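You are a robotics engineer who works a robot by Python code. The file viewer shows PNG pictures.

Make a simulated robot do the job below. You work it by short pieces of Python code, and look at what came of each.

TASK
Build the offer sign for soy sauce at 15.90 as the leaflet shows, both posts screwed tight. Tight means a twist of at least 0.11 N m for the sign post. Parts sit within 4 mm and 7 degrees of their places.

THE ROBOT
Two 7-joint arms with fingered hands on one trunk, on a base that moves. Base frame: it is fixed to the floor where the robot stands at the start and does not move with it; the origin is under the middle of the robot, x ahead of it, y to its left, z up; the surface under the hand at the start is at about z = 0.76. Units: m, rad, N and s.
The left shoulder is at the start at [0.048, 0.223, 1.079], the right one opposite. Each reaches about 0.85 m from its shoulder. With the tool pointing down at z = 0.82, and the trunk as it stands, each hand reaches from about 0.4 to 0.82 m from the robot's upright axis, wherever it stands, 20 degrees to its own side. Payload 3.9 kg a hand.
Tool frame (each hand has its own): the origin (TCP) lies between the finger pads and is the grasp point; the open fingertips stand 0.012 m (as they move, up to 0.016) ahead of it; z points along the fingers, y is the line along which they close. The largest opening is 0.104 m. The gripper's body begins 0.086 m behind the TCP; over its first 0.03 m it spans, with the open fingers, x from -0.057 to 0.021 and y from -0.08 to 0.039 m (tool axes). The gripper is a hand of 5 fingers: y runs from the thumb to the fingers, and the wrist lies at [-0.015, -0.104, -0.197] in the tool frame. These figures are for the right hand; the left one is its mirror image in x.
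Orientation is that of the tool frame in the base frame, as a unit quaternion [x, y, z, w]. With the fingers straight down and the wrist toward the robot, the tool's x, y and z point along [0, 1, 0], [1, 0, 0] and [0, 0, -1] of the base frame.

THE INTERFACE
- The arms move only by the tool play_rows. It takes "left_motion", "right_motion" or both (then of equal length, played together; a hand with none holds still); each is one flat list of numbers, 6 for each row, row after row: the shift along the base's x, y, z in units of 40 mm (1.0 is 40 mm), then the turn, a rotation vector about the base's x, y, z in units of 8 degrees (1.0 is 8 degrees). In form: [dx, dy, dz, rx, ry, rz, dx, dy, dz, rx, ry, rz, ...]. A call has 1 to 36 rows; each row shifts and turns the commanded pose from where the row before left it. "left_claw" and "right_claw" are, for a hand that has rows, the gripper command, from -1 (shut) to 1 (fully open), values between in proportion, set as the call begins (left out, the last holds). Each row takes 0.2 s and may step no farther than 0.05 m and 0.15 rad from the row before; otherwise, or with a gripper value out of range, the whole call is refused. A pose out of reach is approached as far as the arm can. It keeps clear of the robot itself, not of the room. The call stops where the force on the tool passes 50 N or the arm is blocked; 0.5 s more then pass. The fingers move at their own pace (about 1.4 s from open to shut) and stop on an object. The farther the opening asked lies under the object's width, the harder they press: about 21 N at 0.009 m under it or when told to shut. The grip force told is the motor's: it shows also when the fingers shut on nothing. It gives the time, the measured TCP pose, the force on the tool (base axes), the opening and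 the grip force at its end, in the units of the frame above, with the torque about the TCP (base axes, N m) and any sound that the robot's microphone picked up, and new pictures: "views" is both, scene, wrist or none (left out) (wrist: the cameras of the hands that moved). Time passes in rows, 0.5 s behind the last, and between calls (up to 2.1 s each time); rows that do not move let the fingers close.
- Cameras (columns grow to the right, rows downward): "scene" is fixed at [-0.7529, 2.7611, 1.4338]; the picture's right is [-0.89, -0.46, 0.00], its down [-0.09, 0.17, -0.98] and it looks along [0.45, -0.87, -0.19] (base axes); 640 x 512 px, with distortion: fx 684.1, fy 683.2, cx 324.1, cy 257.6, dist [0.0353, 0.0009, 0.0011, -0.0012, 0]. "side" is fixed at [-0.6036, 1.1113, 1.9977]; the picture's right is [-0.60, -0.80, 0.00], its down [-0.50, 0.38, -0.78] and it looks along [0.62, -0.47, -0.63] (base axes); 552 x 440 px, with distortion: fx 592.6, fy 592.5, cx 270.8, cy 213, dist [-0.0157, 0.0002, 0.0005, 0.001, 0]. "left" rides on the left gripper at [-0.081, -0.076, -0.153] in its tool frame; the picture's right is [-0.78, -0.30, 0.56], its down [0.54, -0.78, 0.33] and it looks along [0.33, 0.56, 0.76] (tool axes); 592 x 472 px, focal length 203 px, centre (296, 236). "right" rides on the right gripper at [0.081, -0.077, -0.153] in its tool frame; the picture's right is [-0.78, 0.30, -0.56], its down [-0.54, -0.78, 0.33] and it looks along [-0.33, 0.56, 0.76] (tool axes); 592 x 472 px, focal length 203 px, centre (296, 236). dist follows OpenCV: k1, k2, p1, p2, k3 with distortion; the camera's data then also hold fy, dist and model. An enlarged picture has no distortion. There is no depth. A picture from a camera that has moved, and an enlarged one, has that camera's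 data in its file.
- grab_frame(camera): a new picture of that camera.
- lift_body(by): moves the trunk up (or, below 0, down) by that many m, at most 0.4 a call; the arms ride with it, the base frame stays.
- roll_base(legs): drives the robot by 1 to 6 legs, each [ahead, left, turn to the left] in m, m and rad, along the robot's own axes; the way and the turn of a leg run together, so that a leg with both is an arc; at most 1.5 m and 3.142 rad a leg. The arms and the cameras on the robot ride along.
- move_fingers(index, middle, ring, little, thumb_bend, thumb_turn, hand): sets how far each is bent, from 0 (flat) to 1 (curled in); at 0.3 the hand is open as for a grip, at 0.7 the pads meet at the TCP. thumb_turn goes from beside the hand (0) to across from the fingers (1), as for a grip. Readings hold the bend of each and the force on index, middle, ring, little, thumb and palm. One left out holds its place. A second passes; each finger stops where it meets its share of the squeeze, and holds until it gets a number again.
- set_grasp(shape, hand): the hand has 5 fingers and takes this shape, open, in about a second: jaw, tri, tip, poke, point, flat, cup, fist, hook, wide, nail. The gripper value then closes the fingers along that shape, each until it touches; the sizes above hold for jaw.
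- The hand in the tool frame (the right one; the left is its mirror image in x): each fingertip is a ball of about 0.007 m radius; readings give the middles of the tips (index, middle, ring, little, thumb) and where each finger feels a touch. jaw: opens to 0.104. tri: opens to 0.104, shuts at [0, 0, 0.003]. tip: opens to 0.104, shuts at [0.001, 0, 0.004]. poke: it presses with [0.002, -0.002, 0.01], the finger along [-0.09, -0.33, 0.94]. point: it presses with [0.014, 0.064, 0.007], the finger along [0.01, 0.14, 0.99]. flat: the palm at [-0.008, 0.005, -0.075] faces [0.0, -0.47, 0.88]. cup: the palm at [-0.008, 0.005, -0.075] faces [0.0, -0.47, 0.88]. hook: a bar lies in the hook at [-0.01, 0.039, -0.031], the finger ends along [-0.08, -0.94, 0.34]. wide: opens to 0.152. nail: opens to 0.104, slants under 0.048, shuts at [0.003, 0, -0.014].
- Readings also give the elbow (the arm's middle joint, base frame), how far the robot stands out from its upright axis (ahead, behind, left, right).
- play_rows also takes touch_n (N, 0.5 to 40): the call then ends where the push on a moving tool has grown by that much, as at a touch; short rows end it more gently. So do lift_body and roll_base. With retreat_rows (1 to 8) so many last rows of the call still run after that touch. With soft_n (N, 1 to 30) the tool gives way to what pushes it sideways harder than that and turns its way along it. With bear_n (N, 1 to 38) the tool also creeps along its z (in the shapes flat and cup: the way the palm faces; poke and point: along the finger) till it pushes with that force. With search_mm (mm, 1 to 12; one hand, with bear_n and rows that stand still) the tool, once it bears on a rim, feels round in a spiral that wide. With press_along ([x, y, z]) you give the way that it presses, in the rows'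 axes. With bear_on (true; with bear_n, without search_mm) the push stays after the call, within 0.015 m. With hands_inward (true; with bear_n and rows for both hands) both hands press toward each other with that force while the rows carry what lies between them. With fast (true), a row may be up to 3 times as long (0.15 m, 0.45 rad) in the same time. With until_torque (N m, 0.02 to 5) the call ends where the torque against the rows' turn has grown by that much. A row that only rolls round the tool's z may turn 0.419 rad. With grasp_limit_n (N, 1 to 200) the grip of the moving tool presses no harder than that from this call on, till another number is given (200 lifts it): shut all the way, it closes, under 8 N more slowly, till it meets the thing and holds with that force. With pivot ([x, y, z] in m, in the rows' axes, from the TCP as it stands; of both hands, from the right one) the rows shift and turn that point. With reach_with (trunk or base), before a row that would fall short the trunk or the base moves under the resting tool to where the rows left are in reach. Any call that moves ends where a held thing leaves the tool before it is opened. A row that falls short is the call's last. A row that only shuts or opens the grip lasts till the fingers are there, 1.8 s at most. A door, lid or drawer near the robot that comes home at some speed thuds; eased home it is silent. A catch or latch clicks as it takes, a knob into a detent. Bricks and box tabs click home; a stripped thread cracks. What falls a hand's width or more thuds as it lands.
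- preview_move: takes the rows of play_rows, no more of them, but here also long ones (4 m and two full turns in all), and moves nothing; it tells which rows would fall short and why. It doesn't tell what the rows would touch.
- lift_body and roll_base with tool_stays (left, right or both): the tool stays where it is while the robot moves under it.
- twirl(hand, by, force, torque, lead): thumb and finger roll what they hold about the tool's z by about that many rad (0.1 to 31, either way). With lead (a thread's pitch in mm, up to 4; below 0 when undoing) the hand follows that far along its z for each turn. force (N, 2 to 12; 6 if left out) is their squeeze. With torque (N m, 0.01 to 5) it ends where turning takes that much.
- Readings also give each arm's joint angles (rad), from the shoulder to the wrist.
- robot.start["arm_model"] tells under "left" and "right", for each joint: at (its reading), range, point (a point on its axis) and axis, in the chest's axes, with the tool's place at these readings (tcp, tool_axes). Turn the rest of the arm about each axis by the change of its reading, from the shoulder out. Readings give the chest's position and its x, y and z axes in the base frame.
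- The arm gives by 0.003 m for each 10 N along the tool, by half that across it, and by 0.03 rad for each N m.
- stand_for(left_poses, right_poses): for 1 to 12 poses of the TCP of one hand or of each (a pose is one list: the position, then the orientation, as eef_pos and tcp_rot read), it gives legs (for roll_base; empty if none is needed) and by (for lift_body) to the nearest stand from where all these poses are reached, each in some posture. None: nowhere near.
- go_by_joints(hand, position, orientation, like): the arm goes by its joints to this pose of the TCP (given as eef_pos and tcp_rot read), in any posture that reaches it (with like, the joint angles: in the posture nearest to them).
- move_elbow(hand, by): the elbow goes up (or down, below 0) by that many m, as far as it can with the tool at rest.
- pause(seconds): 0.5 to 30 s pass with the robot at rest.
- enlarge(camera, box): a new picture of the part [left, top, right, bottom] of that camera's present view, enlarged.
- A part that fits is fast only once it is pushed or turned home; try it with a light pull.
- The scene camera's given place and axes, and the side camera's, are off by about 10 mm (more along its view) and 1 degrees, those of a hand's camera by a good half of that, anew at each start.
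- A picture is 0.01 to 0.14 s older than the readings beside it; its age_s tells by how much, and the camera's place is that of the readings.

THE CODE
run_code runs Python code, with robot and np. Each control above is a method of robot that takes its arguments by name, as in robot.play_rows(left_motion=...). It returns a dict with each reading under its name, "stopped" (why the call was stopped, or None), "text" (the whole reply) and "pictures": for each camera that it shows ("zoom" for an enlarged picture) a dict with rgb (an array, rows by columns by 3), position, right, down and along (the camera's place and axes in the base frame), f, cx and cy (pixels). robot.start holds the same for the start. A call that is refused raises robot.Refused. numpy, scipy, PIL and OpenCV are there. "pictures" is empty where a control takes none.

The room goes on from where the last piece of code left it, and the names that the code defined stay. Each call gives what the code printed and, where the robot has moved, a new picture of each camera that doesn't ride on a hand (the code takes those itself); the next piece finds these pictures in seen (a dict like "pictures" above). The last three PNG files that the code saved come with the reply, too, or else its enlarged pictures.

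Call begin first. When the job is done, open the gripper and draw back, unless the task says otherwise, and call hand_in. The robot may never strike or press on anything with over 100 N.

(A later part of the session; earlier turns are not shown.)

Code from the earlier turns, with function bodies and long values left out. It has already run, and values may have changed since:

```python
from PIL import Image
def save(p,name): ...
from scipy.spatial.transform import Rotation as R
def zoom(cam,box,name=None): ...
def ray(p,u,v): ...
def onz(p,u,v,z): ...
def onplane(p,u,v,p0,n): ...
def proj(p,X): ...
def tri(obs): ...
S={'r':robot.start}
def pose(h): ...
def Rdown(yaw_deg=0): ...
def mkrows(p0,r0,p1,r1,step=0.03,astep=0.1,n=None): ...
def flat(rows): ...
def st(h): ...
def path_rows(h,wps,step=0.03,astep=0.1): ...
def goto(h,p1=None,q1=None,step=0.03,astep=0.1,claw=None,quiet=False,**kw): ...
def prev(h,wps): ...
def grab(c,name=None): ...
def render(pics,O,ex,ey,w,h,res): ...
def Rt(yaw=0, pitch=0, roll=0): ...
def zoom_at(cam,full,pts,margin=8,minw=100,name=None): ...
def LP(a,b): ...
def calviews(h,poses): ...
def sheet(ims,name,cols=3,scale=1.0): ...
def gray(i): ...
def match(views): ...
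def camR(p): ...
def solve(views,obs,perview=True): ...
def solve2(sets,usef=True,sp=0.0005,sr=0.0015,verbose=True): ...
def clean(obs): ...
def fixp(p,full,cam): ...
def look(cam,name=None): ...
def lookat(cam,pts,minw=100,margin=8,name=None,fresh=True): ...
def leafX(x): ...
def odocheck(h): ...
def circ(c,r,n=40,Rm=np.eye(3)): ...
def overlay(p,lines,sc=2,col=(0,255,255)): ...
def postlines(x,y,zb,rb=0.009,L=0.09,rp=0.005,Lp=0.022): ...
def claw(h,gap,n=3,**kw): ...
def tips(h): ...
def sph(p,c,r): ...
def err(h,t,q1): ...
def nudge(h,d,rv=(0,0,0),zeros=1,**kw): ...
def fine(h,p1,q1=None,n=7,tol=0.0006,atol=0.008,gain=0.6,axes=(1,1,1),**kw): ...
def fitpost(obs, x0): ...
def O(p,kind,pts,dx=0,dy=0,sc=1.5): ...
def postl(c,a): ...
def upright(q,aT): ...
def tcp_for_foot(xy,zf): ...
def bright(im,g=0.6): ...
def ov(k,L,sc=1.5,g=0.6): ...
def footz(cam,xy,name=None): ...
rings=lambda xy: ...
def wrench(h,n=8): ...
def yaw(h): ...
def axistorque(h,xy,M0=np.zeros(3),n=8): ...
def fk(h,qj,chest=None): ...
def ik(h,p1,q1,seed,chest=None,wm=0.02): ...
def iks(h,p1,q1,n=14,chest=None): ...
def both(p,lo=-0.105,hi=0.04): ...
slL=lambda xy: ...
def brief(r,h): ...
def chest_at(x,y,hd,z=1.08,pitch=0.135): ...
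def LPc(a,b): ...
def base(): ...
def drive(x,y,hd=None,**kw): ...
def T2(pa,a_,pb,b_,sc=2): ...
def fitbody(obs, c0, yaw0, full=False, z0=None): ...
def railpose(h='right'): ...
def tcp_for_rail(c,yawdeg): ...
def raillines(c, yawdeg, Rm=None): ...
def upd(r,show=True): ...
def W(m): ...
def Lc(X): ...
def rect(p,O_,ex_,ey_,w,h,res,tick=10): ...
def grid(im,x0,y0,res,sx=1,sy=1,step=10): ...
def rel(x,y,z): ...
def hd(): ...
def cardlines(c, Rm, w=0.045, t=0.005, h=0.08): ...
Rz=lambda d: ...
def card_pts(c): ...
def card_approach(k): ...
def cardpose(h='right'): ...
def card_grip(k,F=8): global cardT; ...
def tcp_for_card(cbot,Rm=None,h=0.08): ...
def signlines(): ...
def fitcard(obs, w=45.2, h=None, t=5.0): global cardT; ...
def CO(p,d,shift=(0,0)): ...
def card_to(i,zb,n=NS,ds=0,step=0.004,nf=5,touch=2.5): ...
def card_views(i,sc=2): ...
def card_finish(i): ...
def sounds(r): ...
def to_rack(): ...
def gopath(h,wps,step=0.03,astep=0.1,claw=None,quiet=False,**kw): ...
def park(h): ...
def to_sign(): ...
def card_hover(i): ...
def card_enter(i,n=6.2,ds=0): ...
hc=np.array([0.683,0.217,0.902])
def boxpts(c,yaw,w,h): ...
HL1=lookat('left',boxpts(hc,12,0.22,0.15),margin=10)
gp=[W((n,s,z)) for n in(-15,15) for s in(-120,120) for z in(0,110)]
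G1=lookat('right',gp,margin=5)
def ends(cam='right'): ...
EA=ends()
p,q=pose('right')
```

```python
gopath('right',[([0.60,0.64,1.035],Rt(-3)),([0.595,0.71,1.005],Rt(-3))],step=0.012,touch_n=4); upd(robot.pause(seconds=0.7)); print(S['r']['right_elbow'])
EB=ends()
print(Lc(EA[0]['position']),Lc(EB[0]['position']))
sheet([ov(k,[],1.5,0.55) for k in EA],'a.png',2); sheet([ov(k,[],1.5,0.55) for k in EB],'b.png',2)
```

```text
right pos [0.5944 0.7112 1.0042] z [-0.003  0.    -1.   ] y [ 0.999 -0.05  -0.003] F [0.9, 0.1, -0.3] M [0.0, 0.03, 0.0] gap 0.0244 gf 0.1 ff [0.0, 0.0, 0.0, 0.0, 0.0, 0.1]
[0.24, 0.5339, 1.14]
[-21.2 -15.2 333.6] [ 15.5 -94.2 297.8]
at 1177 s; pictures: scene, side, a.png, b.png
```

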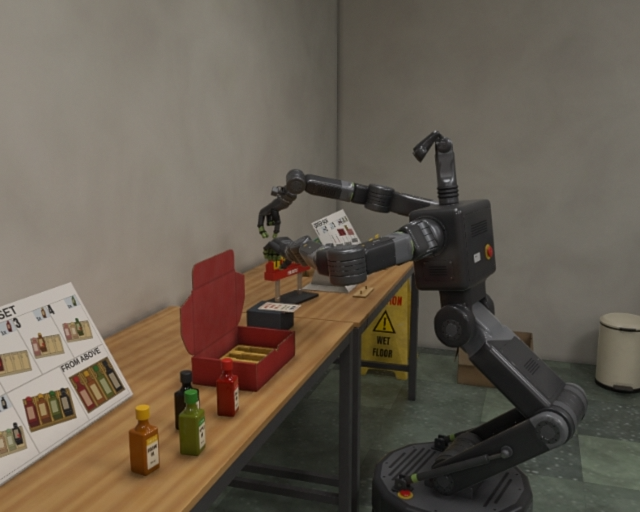

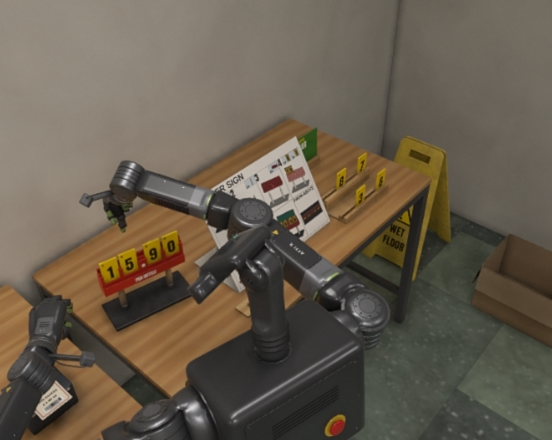

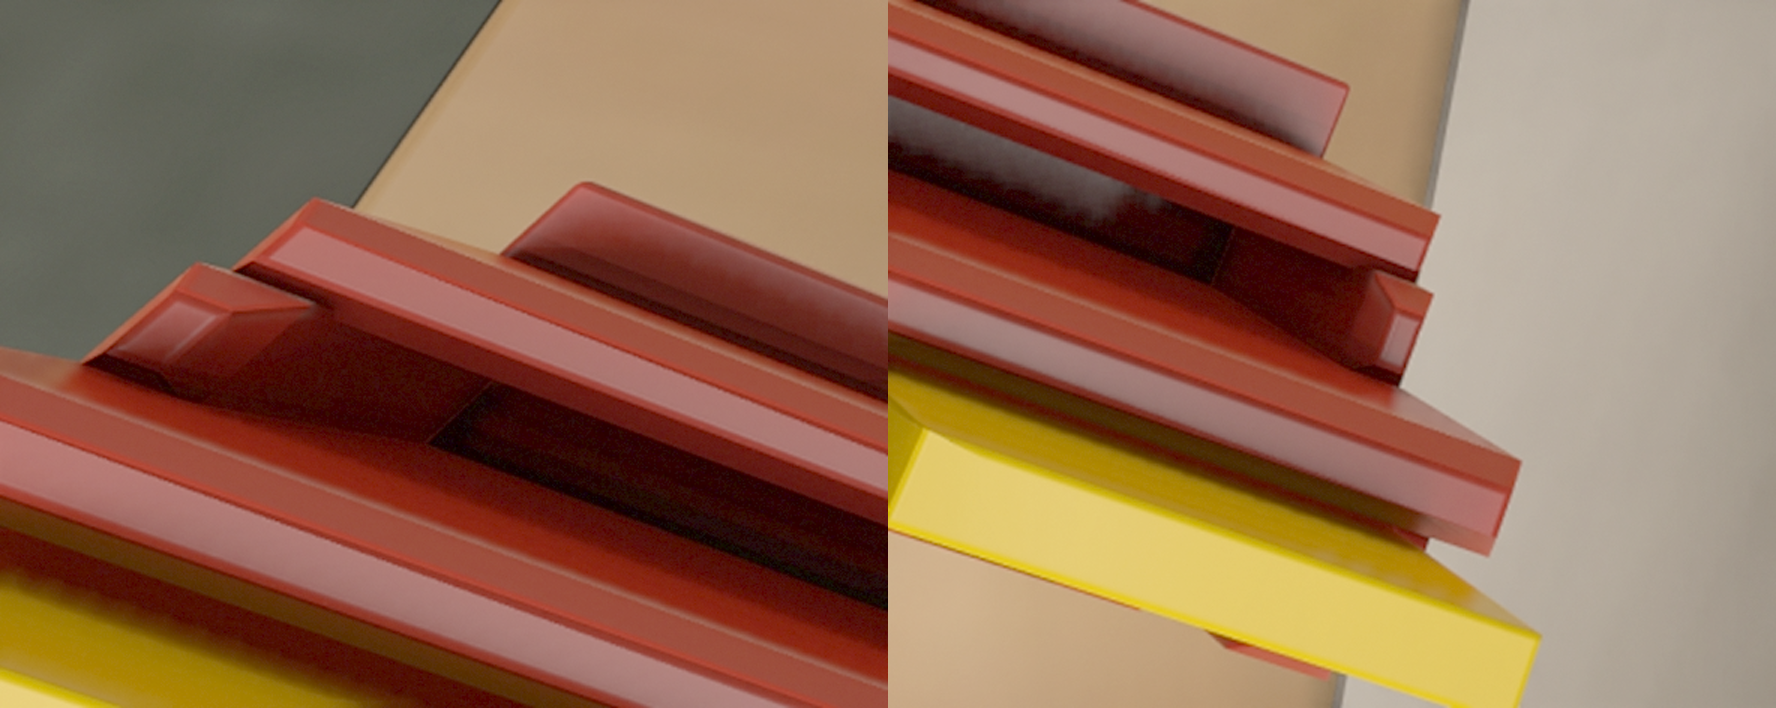

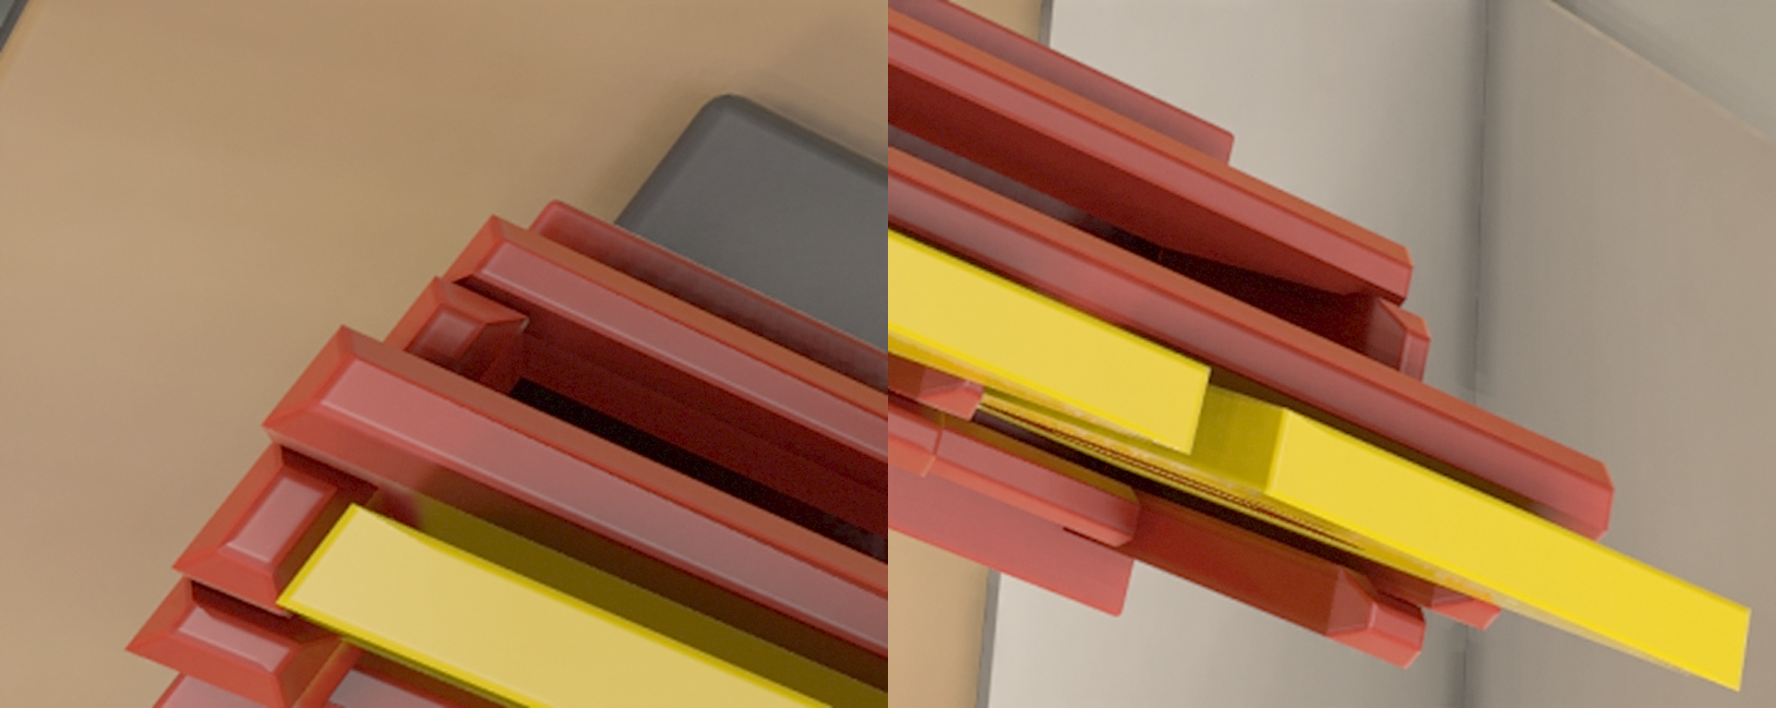

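```python
def t15(pa,a,pb,b): 
    X=T2(pa,a,pb,b,sc=1.5); return X
def show(n,X):
    if isinstance(X,tuple): print(n,Lc(X[0]),X[1:])
    else: print(n,Lc(X))
o=888
show('L backwall outer corner (chamfer foot)',t15(EA[0],(315,198),EB[0],(493,215)))
show('L backwall top back',t15(EA[0],(303,226),EB[0],(497,243)))
show('L backwall top front',t15(EA[0],(266,262),EB[0],(479,270)))
show('L stop outer back foot',t15(EA[0],(192,263),EB[0],(438,277)))
show('L stop top inner back',t15(EA[0],(228,313),EB[0],(484,324)))
show('L stop inner back foot',t15(EA[0],(320,304),EB[0],(528,318)))
show('R backwall outer corner',t15(EA[1],(1441-o,214),EB[1],(1407-o,246)))
show('R stop outer back foot',t15(EA[1],(1433-o,293),EB[1],(1424-o,318)))
show('R stop top inner back',t15(EA[1],(1398-o,311),EB[1],(1406-o,331)))
show('R stop inner back foot',t15(EA[1],(1372-o,269),EB[1],(1374-o,294)))
show('R central wall back foot',t15(EA[1],(1522-o,460),EB[1],(1603-o,461)))
f=lambda p,u,v,z: Lc(onz(p,(u+.5)/1.5-.5,(v+.5)/1.5-.5,W((0,0,z))[2]))
for z in(25,30,35):
    print(z,'L floor front corner',f(EA[0],428,443,z),'R floor front',f(EA[1],1213-o,283,z),'L floor back',f(EB[0],521,379,z),'R floor back',f(EB[1],1163-o,250,z))
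```

```text
L backwall outer corner (chamfer foot) [ -13.3 -116.5   56.4] ([0.32, 0.32],)
L backwall top back [ -11.8 -115.1   58.1] ([0.36, 0.36],)
L backwall top front [  -9.7 -114.8   58.9] ([0.12, 0.12],)
L stop outer back foot [  -8.3 -116.3   61.5] ([0.32, 0.32],)
L stop top inner back [  -6.7 -112.3   63.5] ([0.3, 0.3],)
L stop inner back foot [  -8.5 -110.8   59.6] ([0.36, 0.36],)
R backwall outer corner [-13.  117.1  56.8] ([0.36, 0.36],)
R stop outer back foot [ -8.  116.9  60.9] ([0.39, 0.39],)
R stop top inner back [ -6.2 113.6  62.8] ([0.31, 0.31],)
R stop inner back foot [ -8.1 111.2  60.6] ([0.35, 0.35],)
R central wall back foot [ -1.5 117.3  84.4] ([0.33, 0.33],)
25 L floor front corner [  -1.9 -112.3   25. ] R floor front [ -1.8 113.3  25. ] L floor back [  -7.8 -110.9   25. ] R floor back [ -7.3 115.4  25. ]
30 L floor front corner [  -2.3 -110.8   30. ] R floor front [ -2.1 111.2  30. ] L floor back [  -7.4 -110.6   30. ] R floor back [ -6.8 111.6  30. ]
35 L floor front corner [  -2.6 -109.2   35. ] R floor front [ -2.4 109.2  35. ] L floor back [  -6.9 -110.3   35. ] R floor back [ -6.4 107.8  35. ]
at 1177 s; pictures: none, as the robot has not moved
```

```python
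NG,SG=-4.9,0.25
p,q=pose('right'); goto('right',p+[0,0,0.06],None,step=0.02,quiet=True)
park('right'); park('left')
print(S['r']['right_elbow'],S['r']['left_elbow'],S['r']['chest position'],S['r']['trunk travel left (down, up)'])
print([ (j['range']) for j in robot.start['arm_model']['right']['joints']] if 'joints' in robot.start['arm_model']['right'] else robot.start['arm_model']['right'])
```

```text
[0.0587, 0.2104, 1.1859] [0.0862, 1.2261, 1.1241] [-0.1065, 0.7135, 1.0874] [-0.199, 0.192]
{'at': [2.24903, 0.08814, -1.48528, 1.69, -1.65946, 1.65702, -1.54758], 'range': [[-1.15192, 2.96706], [-0.40143, 2.56563], [-2.56563, 2.56563], [0.03491, 2.51327], [-2.86234, 2.86234], [-2.00713, 2.00713], [-3.00197, 3.00197]], 'point': [[0.0392, -0.1561, 0.0002], [0.0392, -0.2256, 0.0], [0.1154, -0.2344, 0.0615], [0.2935, -0.235, 0.2074], [0.3014, -0.138, 0.2248], [0.2853, 0.0667, 0.2348], [0.3239, 0.0669, 0.1956]], 'axis': [[0.0003, -1.0, -0.0023], [0.628, 0.002, -0.7782], [0.7752, -0.0892, 0.6254], [-0.6315, -0.0871, 0.7704], [-0.0779, 0.9958, 0.0487], [-0.7125, -0.0215, -0.7014], [0.7015, 0.0033, -0.7127]], 'slides': [False, False, False, False, False, False, False], 'tcp': [0.4148, 0.0825, 0.053], 'tool_axes': [[-0.001, 1.0, 0.0037], [0.9913, 0.0006, 0.1313], [0.1313, 0.0038, -0.9913]]}
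at 1189 s; pictures: scene, side
```

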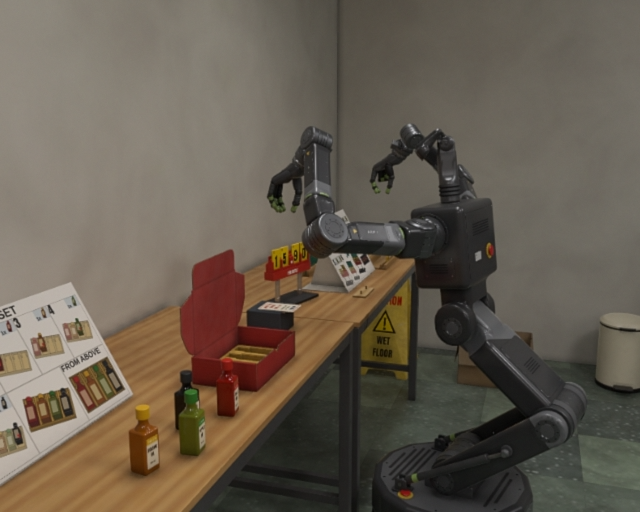

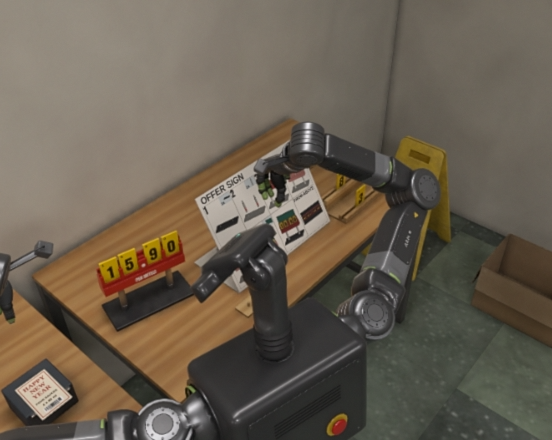

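```python
LT=(np.array([0.534,0.508,1.025]),np.array([0.609,0.099,1.024]))
def segd(a,b,c,d):
    ts=np.linspace(0,1,60)[:,None]; A=a+(b-a)*ts; B=c+(d-c)*ts
    return np.linalg.norm(A[:,None]-B[None],axis=2).min()
qj=np.array(S['r']['right_joint angles']); print(qj)
for (bx,by,h_,cz) in [(0.06,0.34,5,1.20),(0.06,0.38,5,1.20),(0.06,0.38,5,1.25),(0.04,0.42,0,1.20)]:
    ch=chest_at(bx,by,h_,cz)
    for pit in(-12,):
      for zt in(0.893,1.05,1.20):
        x,e,mg,el=ik('right',np.array([0.683,0.217,zt]),Rt(12,pit),qj,ch)
        pts=fk('right',x,ch)[2]
        print((bx,by,h_,cz),zt,x.round(2),'e %.3f mg %.2f'%(e,mg),'elbow',el.round(3),'wrist',pts[5].round(3),'clear %.3f'%segd(pts[3],pts[5],*LT))
```

```text
[ 2.253  1.023 -1.222  2.021  1.646 -1.836  1.004]
(0.06, 0.34, 5, 1.2) 0.893 [ 1.42  0.6  -1.38  1.38  1.06 -1.21  0.69] e 0.000 mg 0.80 elbow [ 0.412 -0.025  1.118] wrist [0.626 0.19  1.108] clear 0.085
(0.06, 0.34, 5, 1.2) 1.05 [ 1.81  0.61 -1.51  1.4   1.36 -1.36  0.68] e 0.000 mg 0.65 elbow [ 0.419 -0.028  1.224] wrist [0.626 0.19  1.265] clear 0.232
(0.06, 0.34, 5, 1.2) 1.2 [ 2.11  0.5  -1.56  1.16  1.59 -1.53  0.54] e 0.000 mg 0.48 elbow [0.411 0.003 1.312] wrist [0.626 0.19  1.415] clear 0.348
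(0.06, 0.38, 5, 1.2) 0.893 [ 1.39  0.68 -1.35  1.4   1.08 -1.19  0.62] e 0.000 mg 0.81 elbow [ 0.398 -0.009  1.117] wrist [0.626 0.19  1.108] clear 0.085
(0.06, 0.38, 5, 1.2) 1.05 [ 1.8   0.7  -1.49  1.42  1.37 -1.36  0.61] e 0.000 mg 0.65 elbow [ 0.405 -0.013  1.22 ] wrist [0.626 0.19  1.265] clear 0.231
(0.06, 0.38, 5, 1.2) 1.2 [ 2.11  0.59 -1.56  1.18  1.59 -1.53  0.48] e 0.000 mg 0.47 elbow [0.401 0.018 1.307] wrist [0.626 0.19  1.415] clear 0.346
(0.06, 0.38, 5, 1.25) 0.893 [ 1.26  0.65 -1.28  1.34  0.99 -1.14  0.59] e 0.000 mg 0.87 elbow [ 0.392 -0.     1.133] wrist [0.626 0.19  1.108] clear 0.086
(0.06, 0.38, 5, 1.25) 1.05 [ 1.67  0.71 -1.46  1.44  1.28 -1.3   0.63] e 0.000 mg 0.70 elbow [ 0.405 -0.016  1.238] wrist [0.626 0.19  1.265] clear 0.236
(0.06, 0.38, 5, 1.25) 1.2 [ 2.02  0.64 -1.54  1.29  1.53 -1.47  0.54] e 0.000 mg 0.54 elbow [0.403 0.003 1.329] wrist [0.626 0.19  1.415] clear 0.359
(0.04, 0.42, 0, 1.2) 0.893 [ 1.4   0.56 -1.3   1.18  1.12 -1.17  0.42] e 0.000 mg 0.84 elbow [0.364 0.037 1.113] wrist [0.626 0.19  1.108] clear 0.084
(0.04, 0.42, 0, 1.2) 1.05 [ 1.77  0.58 -1.45  1.2   1.39 -1.34  0.42] e 0.000 mg 0.67 elbow [0.372 0.032 1.215] wrist [0.626 0.19  1.265] clear 0.231
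(0.04, 0.42, 0, 1.2) 1.2 [ 2.06  0.45 -1.5   0.93  1.58 -1.52  0.28] e 0.000 mg 0.48 elbow [0.372 0.069 1.303] wrist [0.626 0.19  1.415] clear 0.348
at 1189 s; pictures: none, as the robot has not moved
```

```python
r=upd(robot.lift_body(by=0.15)); print(r['chest position'],r['chest axes'],r['trunk travel left (down, up)']); st('right'); st('left')
drive(-0.12,0.50,5)
drive(0.06,0.36,5)
st('right'); st('left'); print(S['r']['right_elbow'],S['r']['left_elbow'],S['r']['chest position'])
for yaw,pit in[(-50,25),(-60,20)]:
    q=Rt(yaw,pit); cam=np.array([0.55,0.62,1.17]); t=cam-q.apply([-0.081,-0.076,-0.153]); print(t)
    x,e,mg,el=ik('left',t,q,np.array(S['r']['left_joint angles'])); print(x.round(2),e,mg,el,fk('left',x)[2][5])
```

```text
[-0.1403, 0.7131, 1.2397] [[0.9985, -0.0536, -0.0071], [0.0536, 0.9986, -0.0005], [0.0071, 0.0001, 1.0]] [-0.354, 0.038]
right pos [0.2696 0.4481 1.3076] z [ 0.004  0.001 -1.   ] y [ 0.998 -0.058  0.004] F [-0.1, 0.3, -0.1] M [0.0, -0.01, 0.02] gap 0.0244 gf 0.0 ff [0.0, 0.1, 0.1, 0.1, 0.1, 0.0]
left pos [0.3028 1.0567 1.3104] z [-0.004 -0.007 -1.   ] y [ 1.     0.031 -0.004] F [-0.3, 0.1, -0.5] M [-0.01, 0.0, -0.01] gap 0.0225 gf 0.1 ff [0.0, 0.1, 0.1, 0.0, 0.0, 0.0]
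base [-0.1212  0.4951  0.086 ] [0.455, 0.332, 0.587, 0.545]
base [0.0583 0.3576 0.08  ] [0.457, 0.331, 0.586, 0.546]
right pos [0.4804 0.1513 1.3084] z [-0.001 -0.001 -1.   ] y [ 0.997  0.081 -0.001] F [-0.2, -0.9, 0.0] M [0.01, -0.01, 0.01] gap 0.0244 gf 0.2 ff [0.0, 0.0, 0.0, 0.0, 0.0, 0.0]
left pos [0.4306 0.7581 1.3106] z [-0.003 -0.003 -1.   ] y [ 0.986  0.168 -0.003] F [0.4, -0.9, -0.9] M [0.03, 0.0, 0.09] gap 0.0225 gf 0.0 ff [0.0, 0.1, 0.1, 0.0, 0.1, 0.1]
[0.323, -0.0843, 1.2986] [0.1878, 0.8815, 1.2667] [0.0372, 0.3577, 1.2386]
[0.6979 0.5698 1.0635]
[ 1.07  0.51 -0.62  1.12  1.55 -1.06 -0.77] 2.4820000866640763e-05 0.9122335947743854 [0.3067 0.7525 1.1122] [0.595  0.7158 1.1981]
[0.682  0.5533 1.0522]
[ 1.15  0.48 -0.73  1.02  1.65 -1.18 -0.9 ] 3.847927527356062e-05 0.8233207679422021 [0.3204 0.7444 1.1305] [0.6123 0.7042 1.2019]
at 1196 s; pictures: scene, side
```

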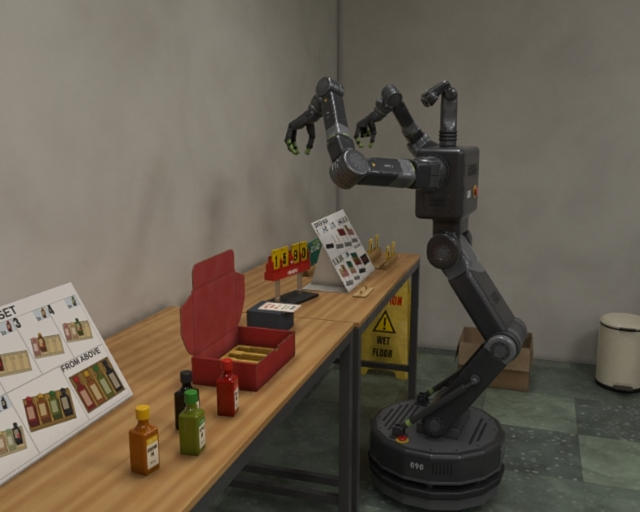

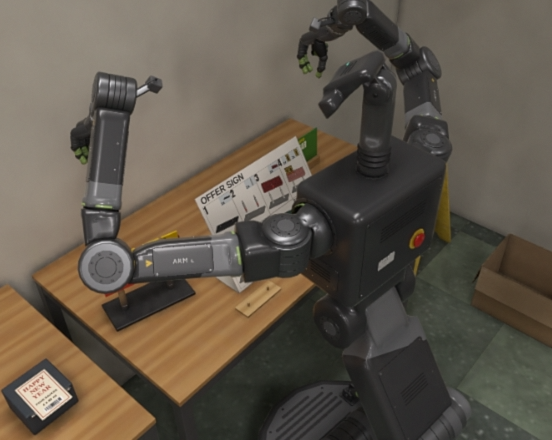

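```python
gopath('left',[([0.62,0.66,1.20],Rt(-35,15)),([0.70,0.575,1.10],Rt(-50,25))],step=0.02,touch_n=4)
print(S['r']['left_elbow'])
claw('right',0.03,n=2)
gopath('right',[([0.66,0.21,1.22],Rt(12,-8)),([0.72,0.225,1.08],Rt(12,-12))],step=0.02,touch_n=4)
upd(robot.pause(seconds=0.7)); print(S['r']['right_elbow'])
HP=boxpts(hc,12,0.23,0.15)
HR=lookat('right',HP,margin=10); HL2=lookat('left',HP+[LT[1]],margin=10)
Ls=cardlines(hc,Rz(12),w=0.22,t=0.004,h=0.135)+[list(LT)]
Image.fromarray(ov(HR,Ls,2,0.7)).save('a.png'); Image.fromarray(ov(HL2,Ls,2,0.7)).save('b.png')
```

```text
left pos [0.6986 0.5763 1.1014] z [ 0.269 -0.326 -0.906] y [ 0.584 -0.693  0.423] F [-0.1, 0.3, 0.7] M [0.0, -0.02, 0.03] gap 0.0225 gf 0.2 ff [0.1, 0.1, 0.0, 0.0, 0.0, 0.0]
[0.308, 0.7701, 1.1473]
right pos [0.4793 0.1521 1.3088] z [-0.001 -0.001 -1.   ] y [ 0.997  0.081 -0.001] F [-0.3, -0.3, 0.0] M [-0.02, 0.0, -0.01] gap 0.0291 gf 0.2 ff [0.0, 0.0, 0.1, 0.0, 0.0, 0.0]
right pos [0.7188 0.2269 1.0805] z [-0.196 -0.043 -0.98 ] y [ 0.959  0.201 -0.201] F [0.2, -1.1, -0.5] M [0.0, 0.04, 0.01] gap 0.0291 gf 0.0 ff [0.0, 0.1, 0.1, 0.0, 0.1, 0.1]
[0.4083, 0.0414, 1.2322]
at 1230 s; pictures: scene, side, a.png, b.png
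```

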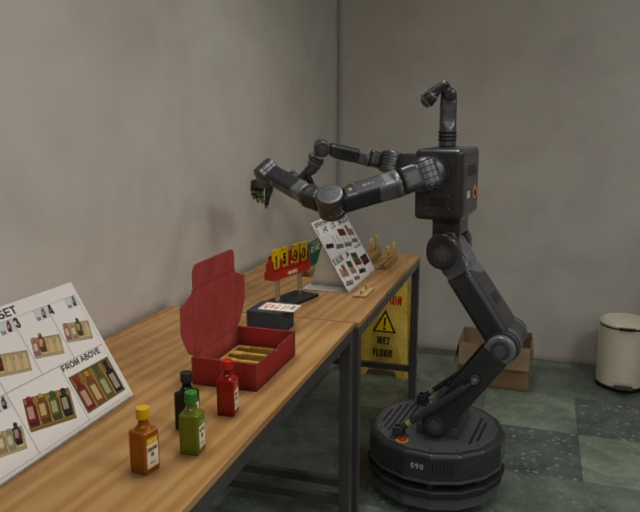

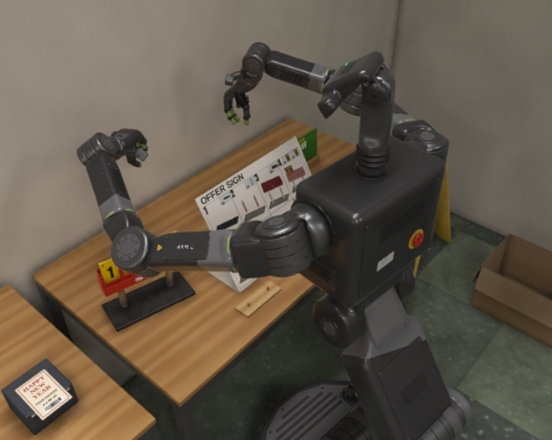

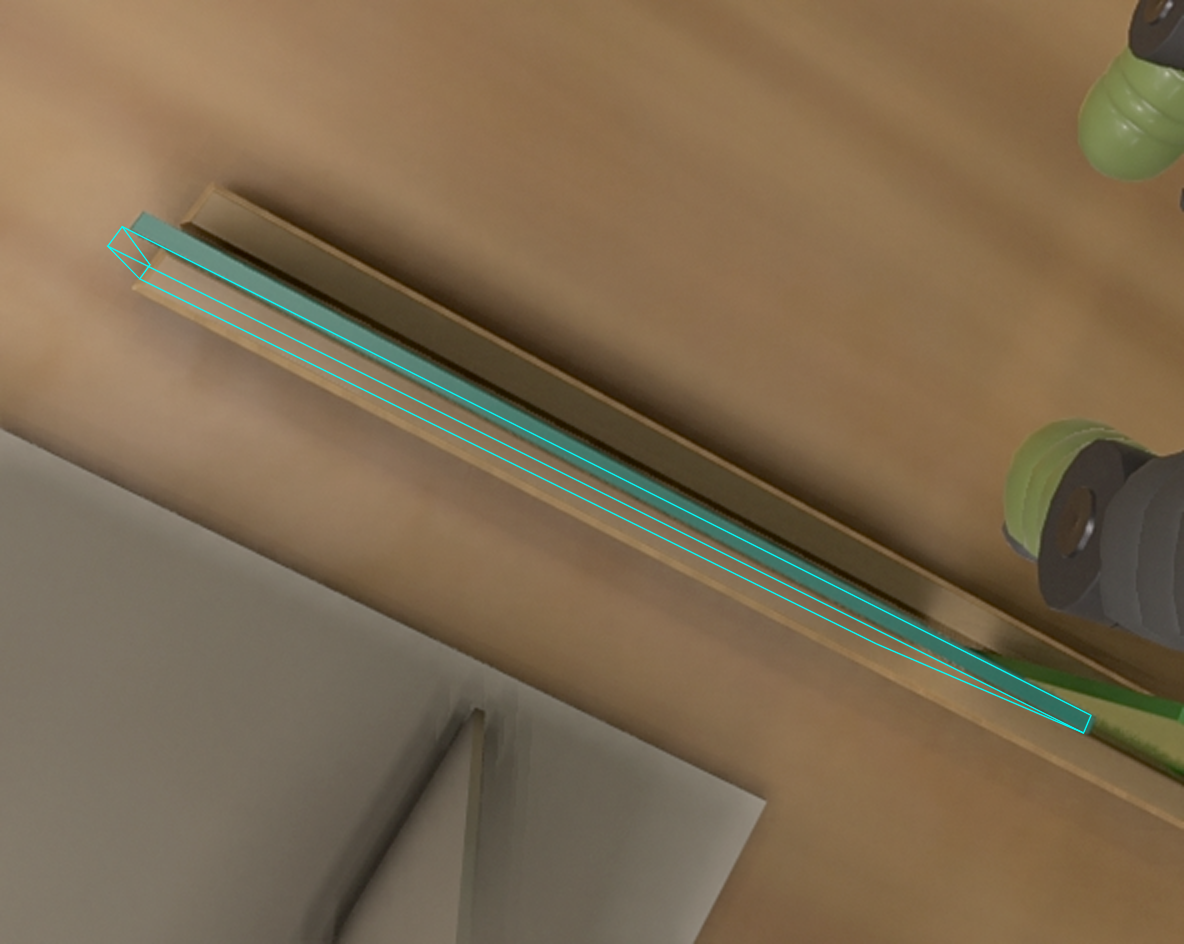

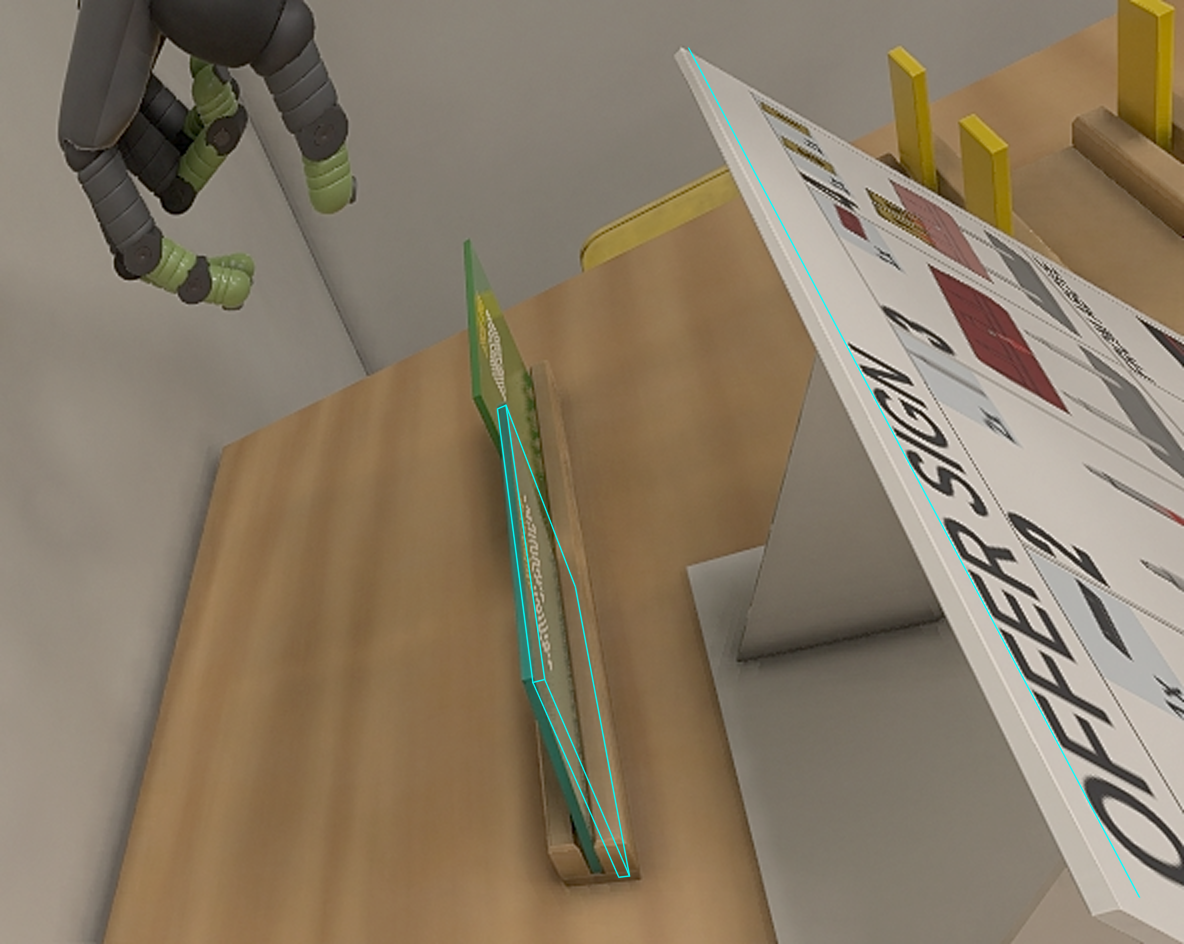

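```python
def s3(n,X): print(n,np.round(X[0],4),X[1]); return X[0]
bTL=s3('bTL',T2(HR,(143,211),HL2,(521,680)))
fTL=s3('fTL',T2(HR,(129,230),HL2,(533,679)))
fTR=s3('fTR',T2(HR,(1086,734),HL2,(505,406)))
bTR=s3('bTR',T2(HR,(1092,716),HL2,(497,408)))
s3('fTL (L1,L2)',T2(HL1,(364,398),HL2,(533,679)))
s3('bTL (L1,L2)',T2(HL1,(348,407),HL2,(521,680)))
s3('fTL (L1,R)',T2(HL1,(364,398),HR,(129,230)))
fBL=s3('fBL (L1,L2)',T2(HL1,(562,814),HL2,(604,871)))
bBL=s3('bBL (L1,L2)',T2(HL1,(547,821),HL2,(593,873)))
print('len',np.linalg.norm(fTL-fTR),np.linalg.norm(bTL-bTR),'h',np.linalg.norm(fTL-fBL),'t',np.linalg.norm(fTL-bTL))
d=fTL-fTR; print('yaw',np.degrees(np.arctan2(-d[0],d[1])))
hc2=(bTL+fTL+fTR+bTR)/4; print(hc2)
for uv in[(675,54),(683,48),(1093,914),(1117,907)]:
    print('leaflet',onz(HL2,uv[0]/2,uv[1]/2,1.024))
```

```text
bTL [0.666  0.3244 0.9032] [0.19, 0.19]
fTL [0.6622 0.3236 0.9022] [0.17, 0.17]
fTR [0.7045 0.1075 0.9005] [0.25, 0.25]
bTR [0.7079 0.1094 0.902 ] [0.01, 0.01]
fTL (L1,L2) [0.6628 0.3216 0.9002] [0.05, 0.05]
bTL (L1,L2) [0.6672 0.3215 0.9002] [0.29, 0.29]
fTL (L1,R) [0.662  0.3236 0.9006] [0.42, 0.42]
fBL (L1,L2) [0.6685 0.3221 0.7665] [0.81, 0.81]
bBL (L1,L2) [0.6726 0.3229 0.766 ] [0.58, 0.58]
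len 0.22028008206506725 0.21905052008224635 h 0.13584601997864412 t 0.003981991260711464
yaw 11.086923671236283
[0.6851 0.2162 0.902 ]
leaflet [0.6129 0.0994 1.024 ]
leaflet [0.6105 0.0975 1.024 ]
leaflet [0.538  0.5105 1.024 ]
leaflet [0.5359 0.5092 1.024 ]
at 1230 s; pictures: none, as the robot has not moved
```

```python
hc=np.array([0.6852,0.2163,0.9015]); YH=11.1
MH=Rz(YH)@R.from_euler('y',-2.6,degrees=True).as_matrix(); print(MH@[0,0,-0.135])
qH=Rt(YH,-12); tH=hc+MH@[0,0,-0.013]-qH.apply([0,-0.0005,0.0035]); print(tH)
goto('right',tH+[0.012,0.002,0.10],qH,step=0.01,touch_n=3)
goto('right',tH+[0.004,0.001,0.05],qH,step=0.006,touch_n=3)
upd(robot.pause(seconds=0.7)); print(S['r']['right_elbow'])
pts=fk('right',np.array(S['r']['right_joint angles']))[2]; print(pts[3],pts[5],segd(pts[3],pts[5],*LT))
p,q=pose('right')
V=lookat('left',[hc+[0,0.11,-0.05],pts[5]+[0,0,0.05],pts[5]+[-0.15,-0.1,0],LT[1],hc+[0.08,0,0]],margin=10)
Ls=cardlines(hc,MH,w=0.22,t=0.004,h=0.135)+[list(LT)]
Image.fromarray(ov(V,Ls,2,0.7)).save('a.png')
```

```text
[ 0.006   0.0012 -0.1349]
[0.687  0.2166 0.8918]
right pos [0.6995 0.2174 0.993 ] z [-0.209 -0.048 -0.977] y [ 0.958  0.192 -0.214] F [-0.3, 0.3, 0.4] M [0.01, -0.04, 0.01] gap 0.0291 gf 0.0 ff [0.0, 0.0, 0.1, 0.0, 0.0, 0.0]
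right pos [0.6911 0.2179 0.9404] z [-0.205 -0.032 -0.978] y [ 0.96   0.186 -0.207] F [0.5, -0.1, -0.2] M [0.04, 0.01, 0.0] gap 0.0291 gf 0.2 ff [0.0, 0.1, 0.0, 0.0, 0.0, 0.0]
[0.3861, 0.014, 1.162]
[0.388  0.0103 1.1607] [0.6331 0.1885 1.1545] 0.13121873521643154
at 1237 s; pictures: scene, side, a.png
```

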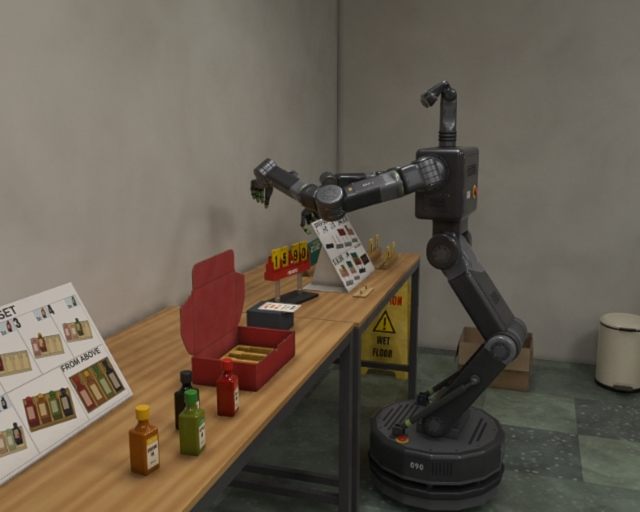

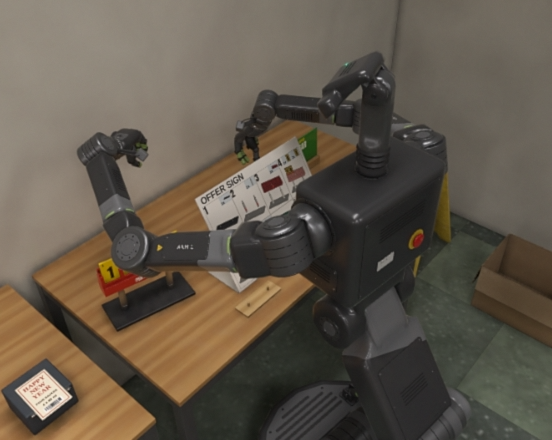

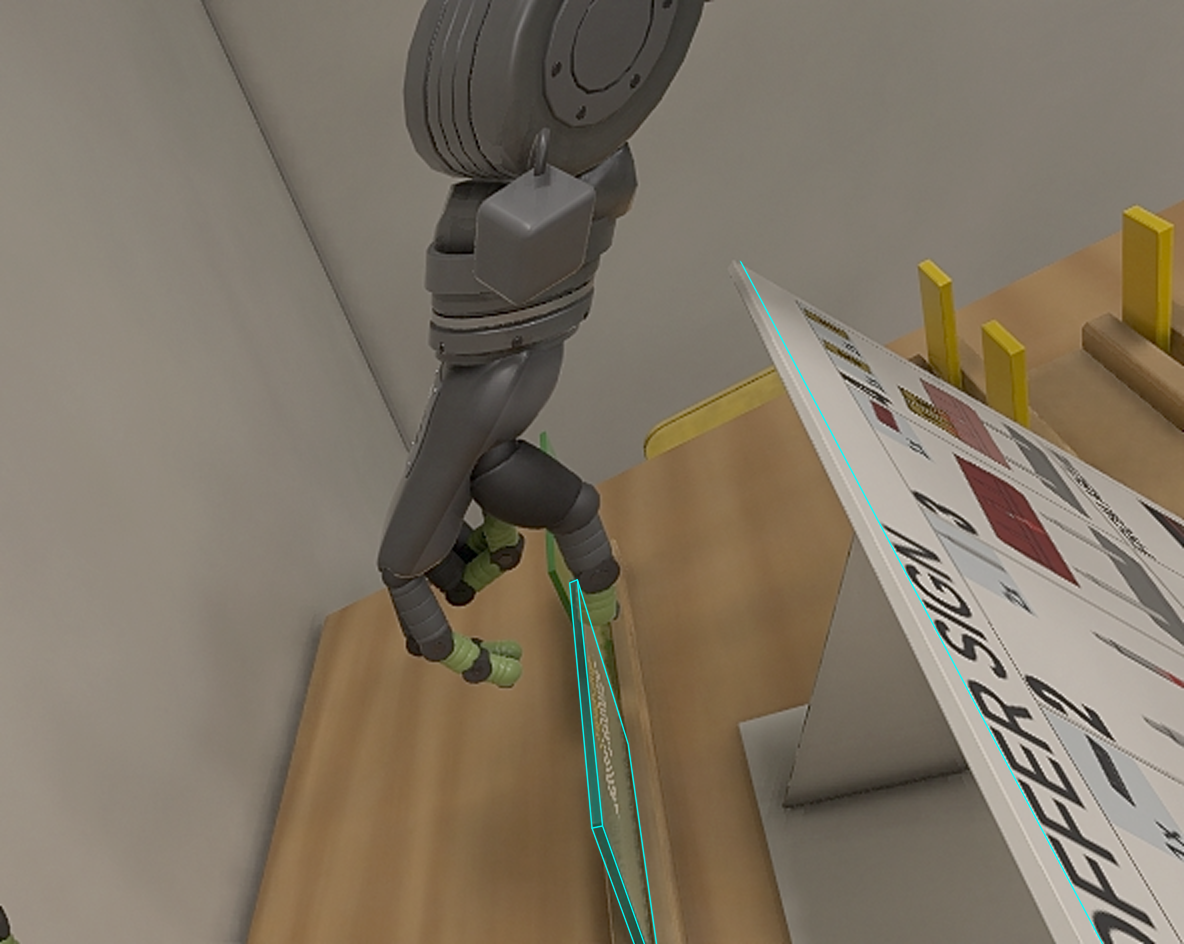

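```python
r=goto('right',tH+[0.001,0,0.022],qH,step=0.005,touch_n=3)
if not r['stopped']:
    r=goto('right',tH,qH,step=0.004,touch_n=3)
    if not r['stopped']: fine('right',tH,qH,n=4,touch_n=3)
upd(robot.pause(seconds=0.7)); st('right'); print(S['r']['right_elbow'],S['r']['right_fingertips'])
pts=fk('right',np.array(S['r']['right_joint angles']))[2]; print(pts[3],pts[5],segd(pts[3],pts[5],*LT))
V=lookat('left',[hc+[0,0.11,-0.05],pts[5]+[0,0,0.06],pts[5]+[-0.22,-0.15,0.03],LT[1],hc+[0.08,0,0]],margin=10)
Image.fromarray(ov(V,Ls,2,0.7)).save('a.png')
V2=lookat('right',[hc+[0,0.04,0.01],hc+[0,-0.04,0.01],hc+[0,0.04,-0.04],hc+[0.03,0,0.02]],margin=15)
Image.fromarray(ov(V2,Ls,1.5,0.7)).save('b.png')
```

```text
right pos [0.6885 0.2156 0.9131] z [-0.204 -0.041 -0.978] y [ 0.96   0.185 -0.208] F [0.1, 0.0, -0.8] M [0.01, -0.01, -0.01] gap 0.0291 gf 0.1 ff [0.1, 0.0, 0.0, 0.0, 0.0, 0.0]
right pos [0.6848 0.2153 0.8926] z [-0.202 -0.043 -0.978] y [ 0.959  0.195 -0.207] F [0.1, -0.4, -0.2] M [0.0, 0.01, -0.02] gap 0.0291 gf 0.0 ff [0.0, 0.1, 0.0, 0.0, 0.0, 0.0]
fine 3 (array([0.6, 0.4, 1.2]), array([-3.2, -0.5,  5.9]))
right pos [0.6877 0.2168 0.8931] z [-0.203 -0.044 -0.978] y [ 0.959  0.193 -0.208] F [0.2, 1.3, 0.5] M [0.03, 0.01, -0.02] gap 0.0291 gf 0.0 ff [0.0, 0.0, 0.0, 0.1, 0.0, 0.0]
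[0.3843, 0.0173, 1.1431] [[0.009, 0.0224, 0.0039], [-0.0092, 0.022, 0.0036], [-0.025, -0.0072, -0.0568], [-0.0366, -0.0096, -0.0623], [-0.0004, -0.0228, 0.0025]]
[0.385  0.0139 1.1423] [0.6308 0.1875 1.107 ] 0.0869455285256873
at 1244 s; pictures: scene, side, a.png, b.png
```

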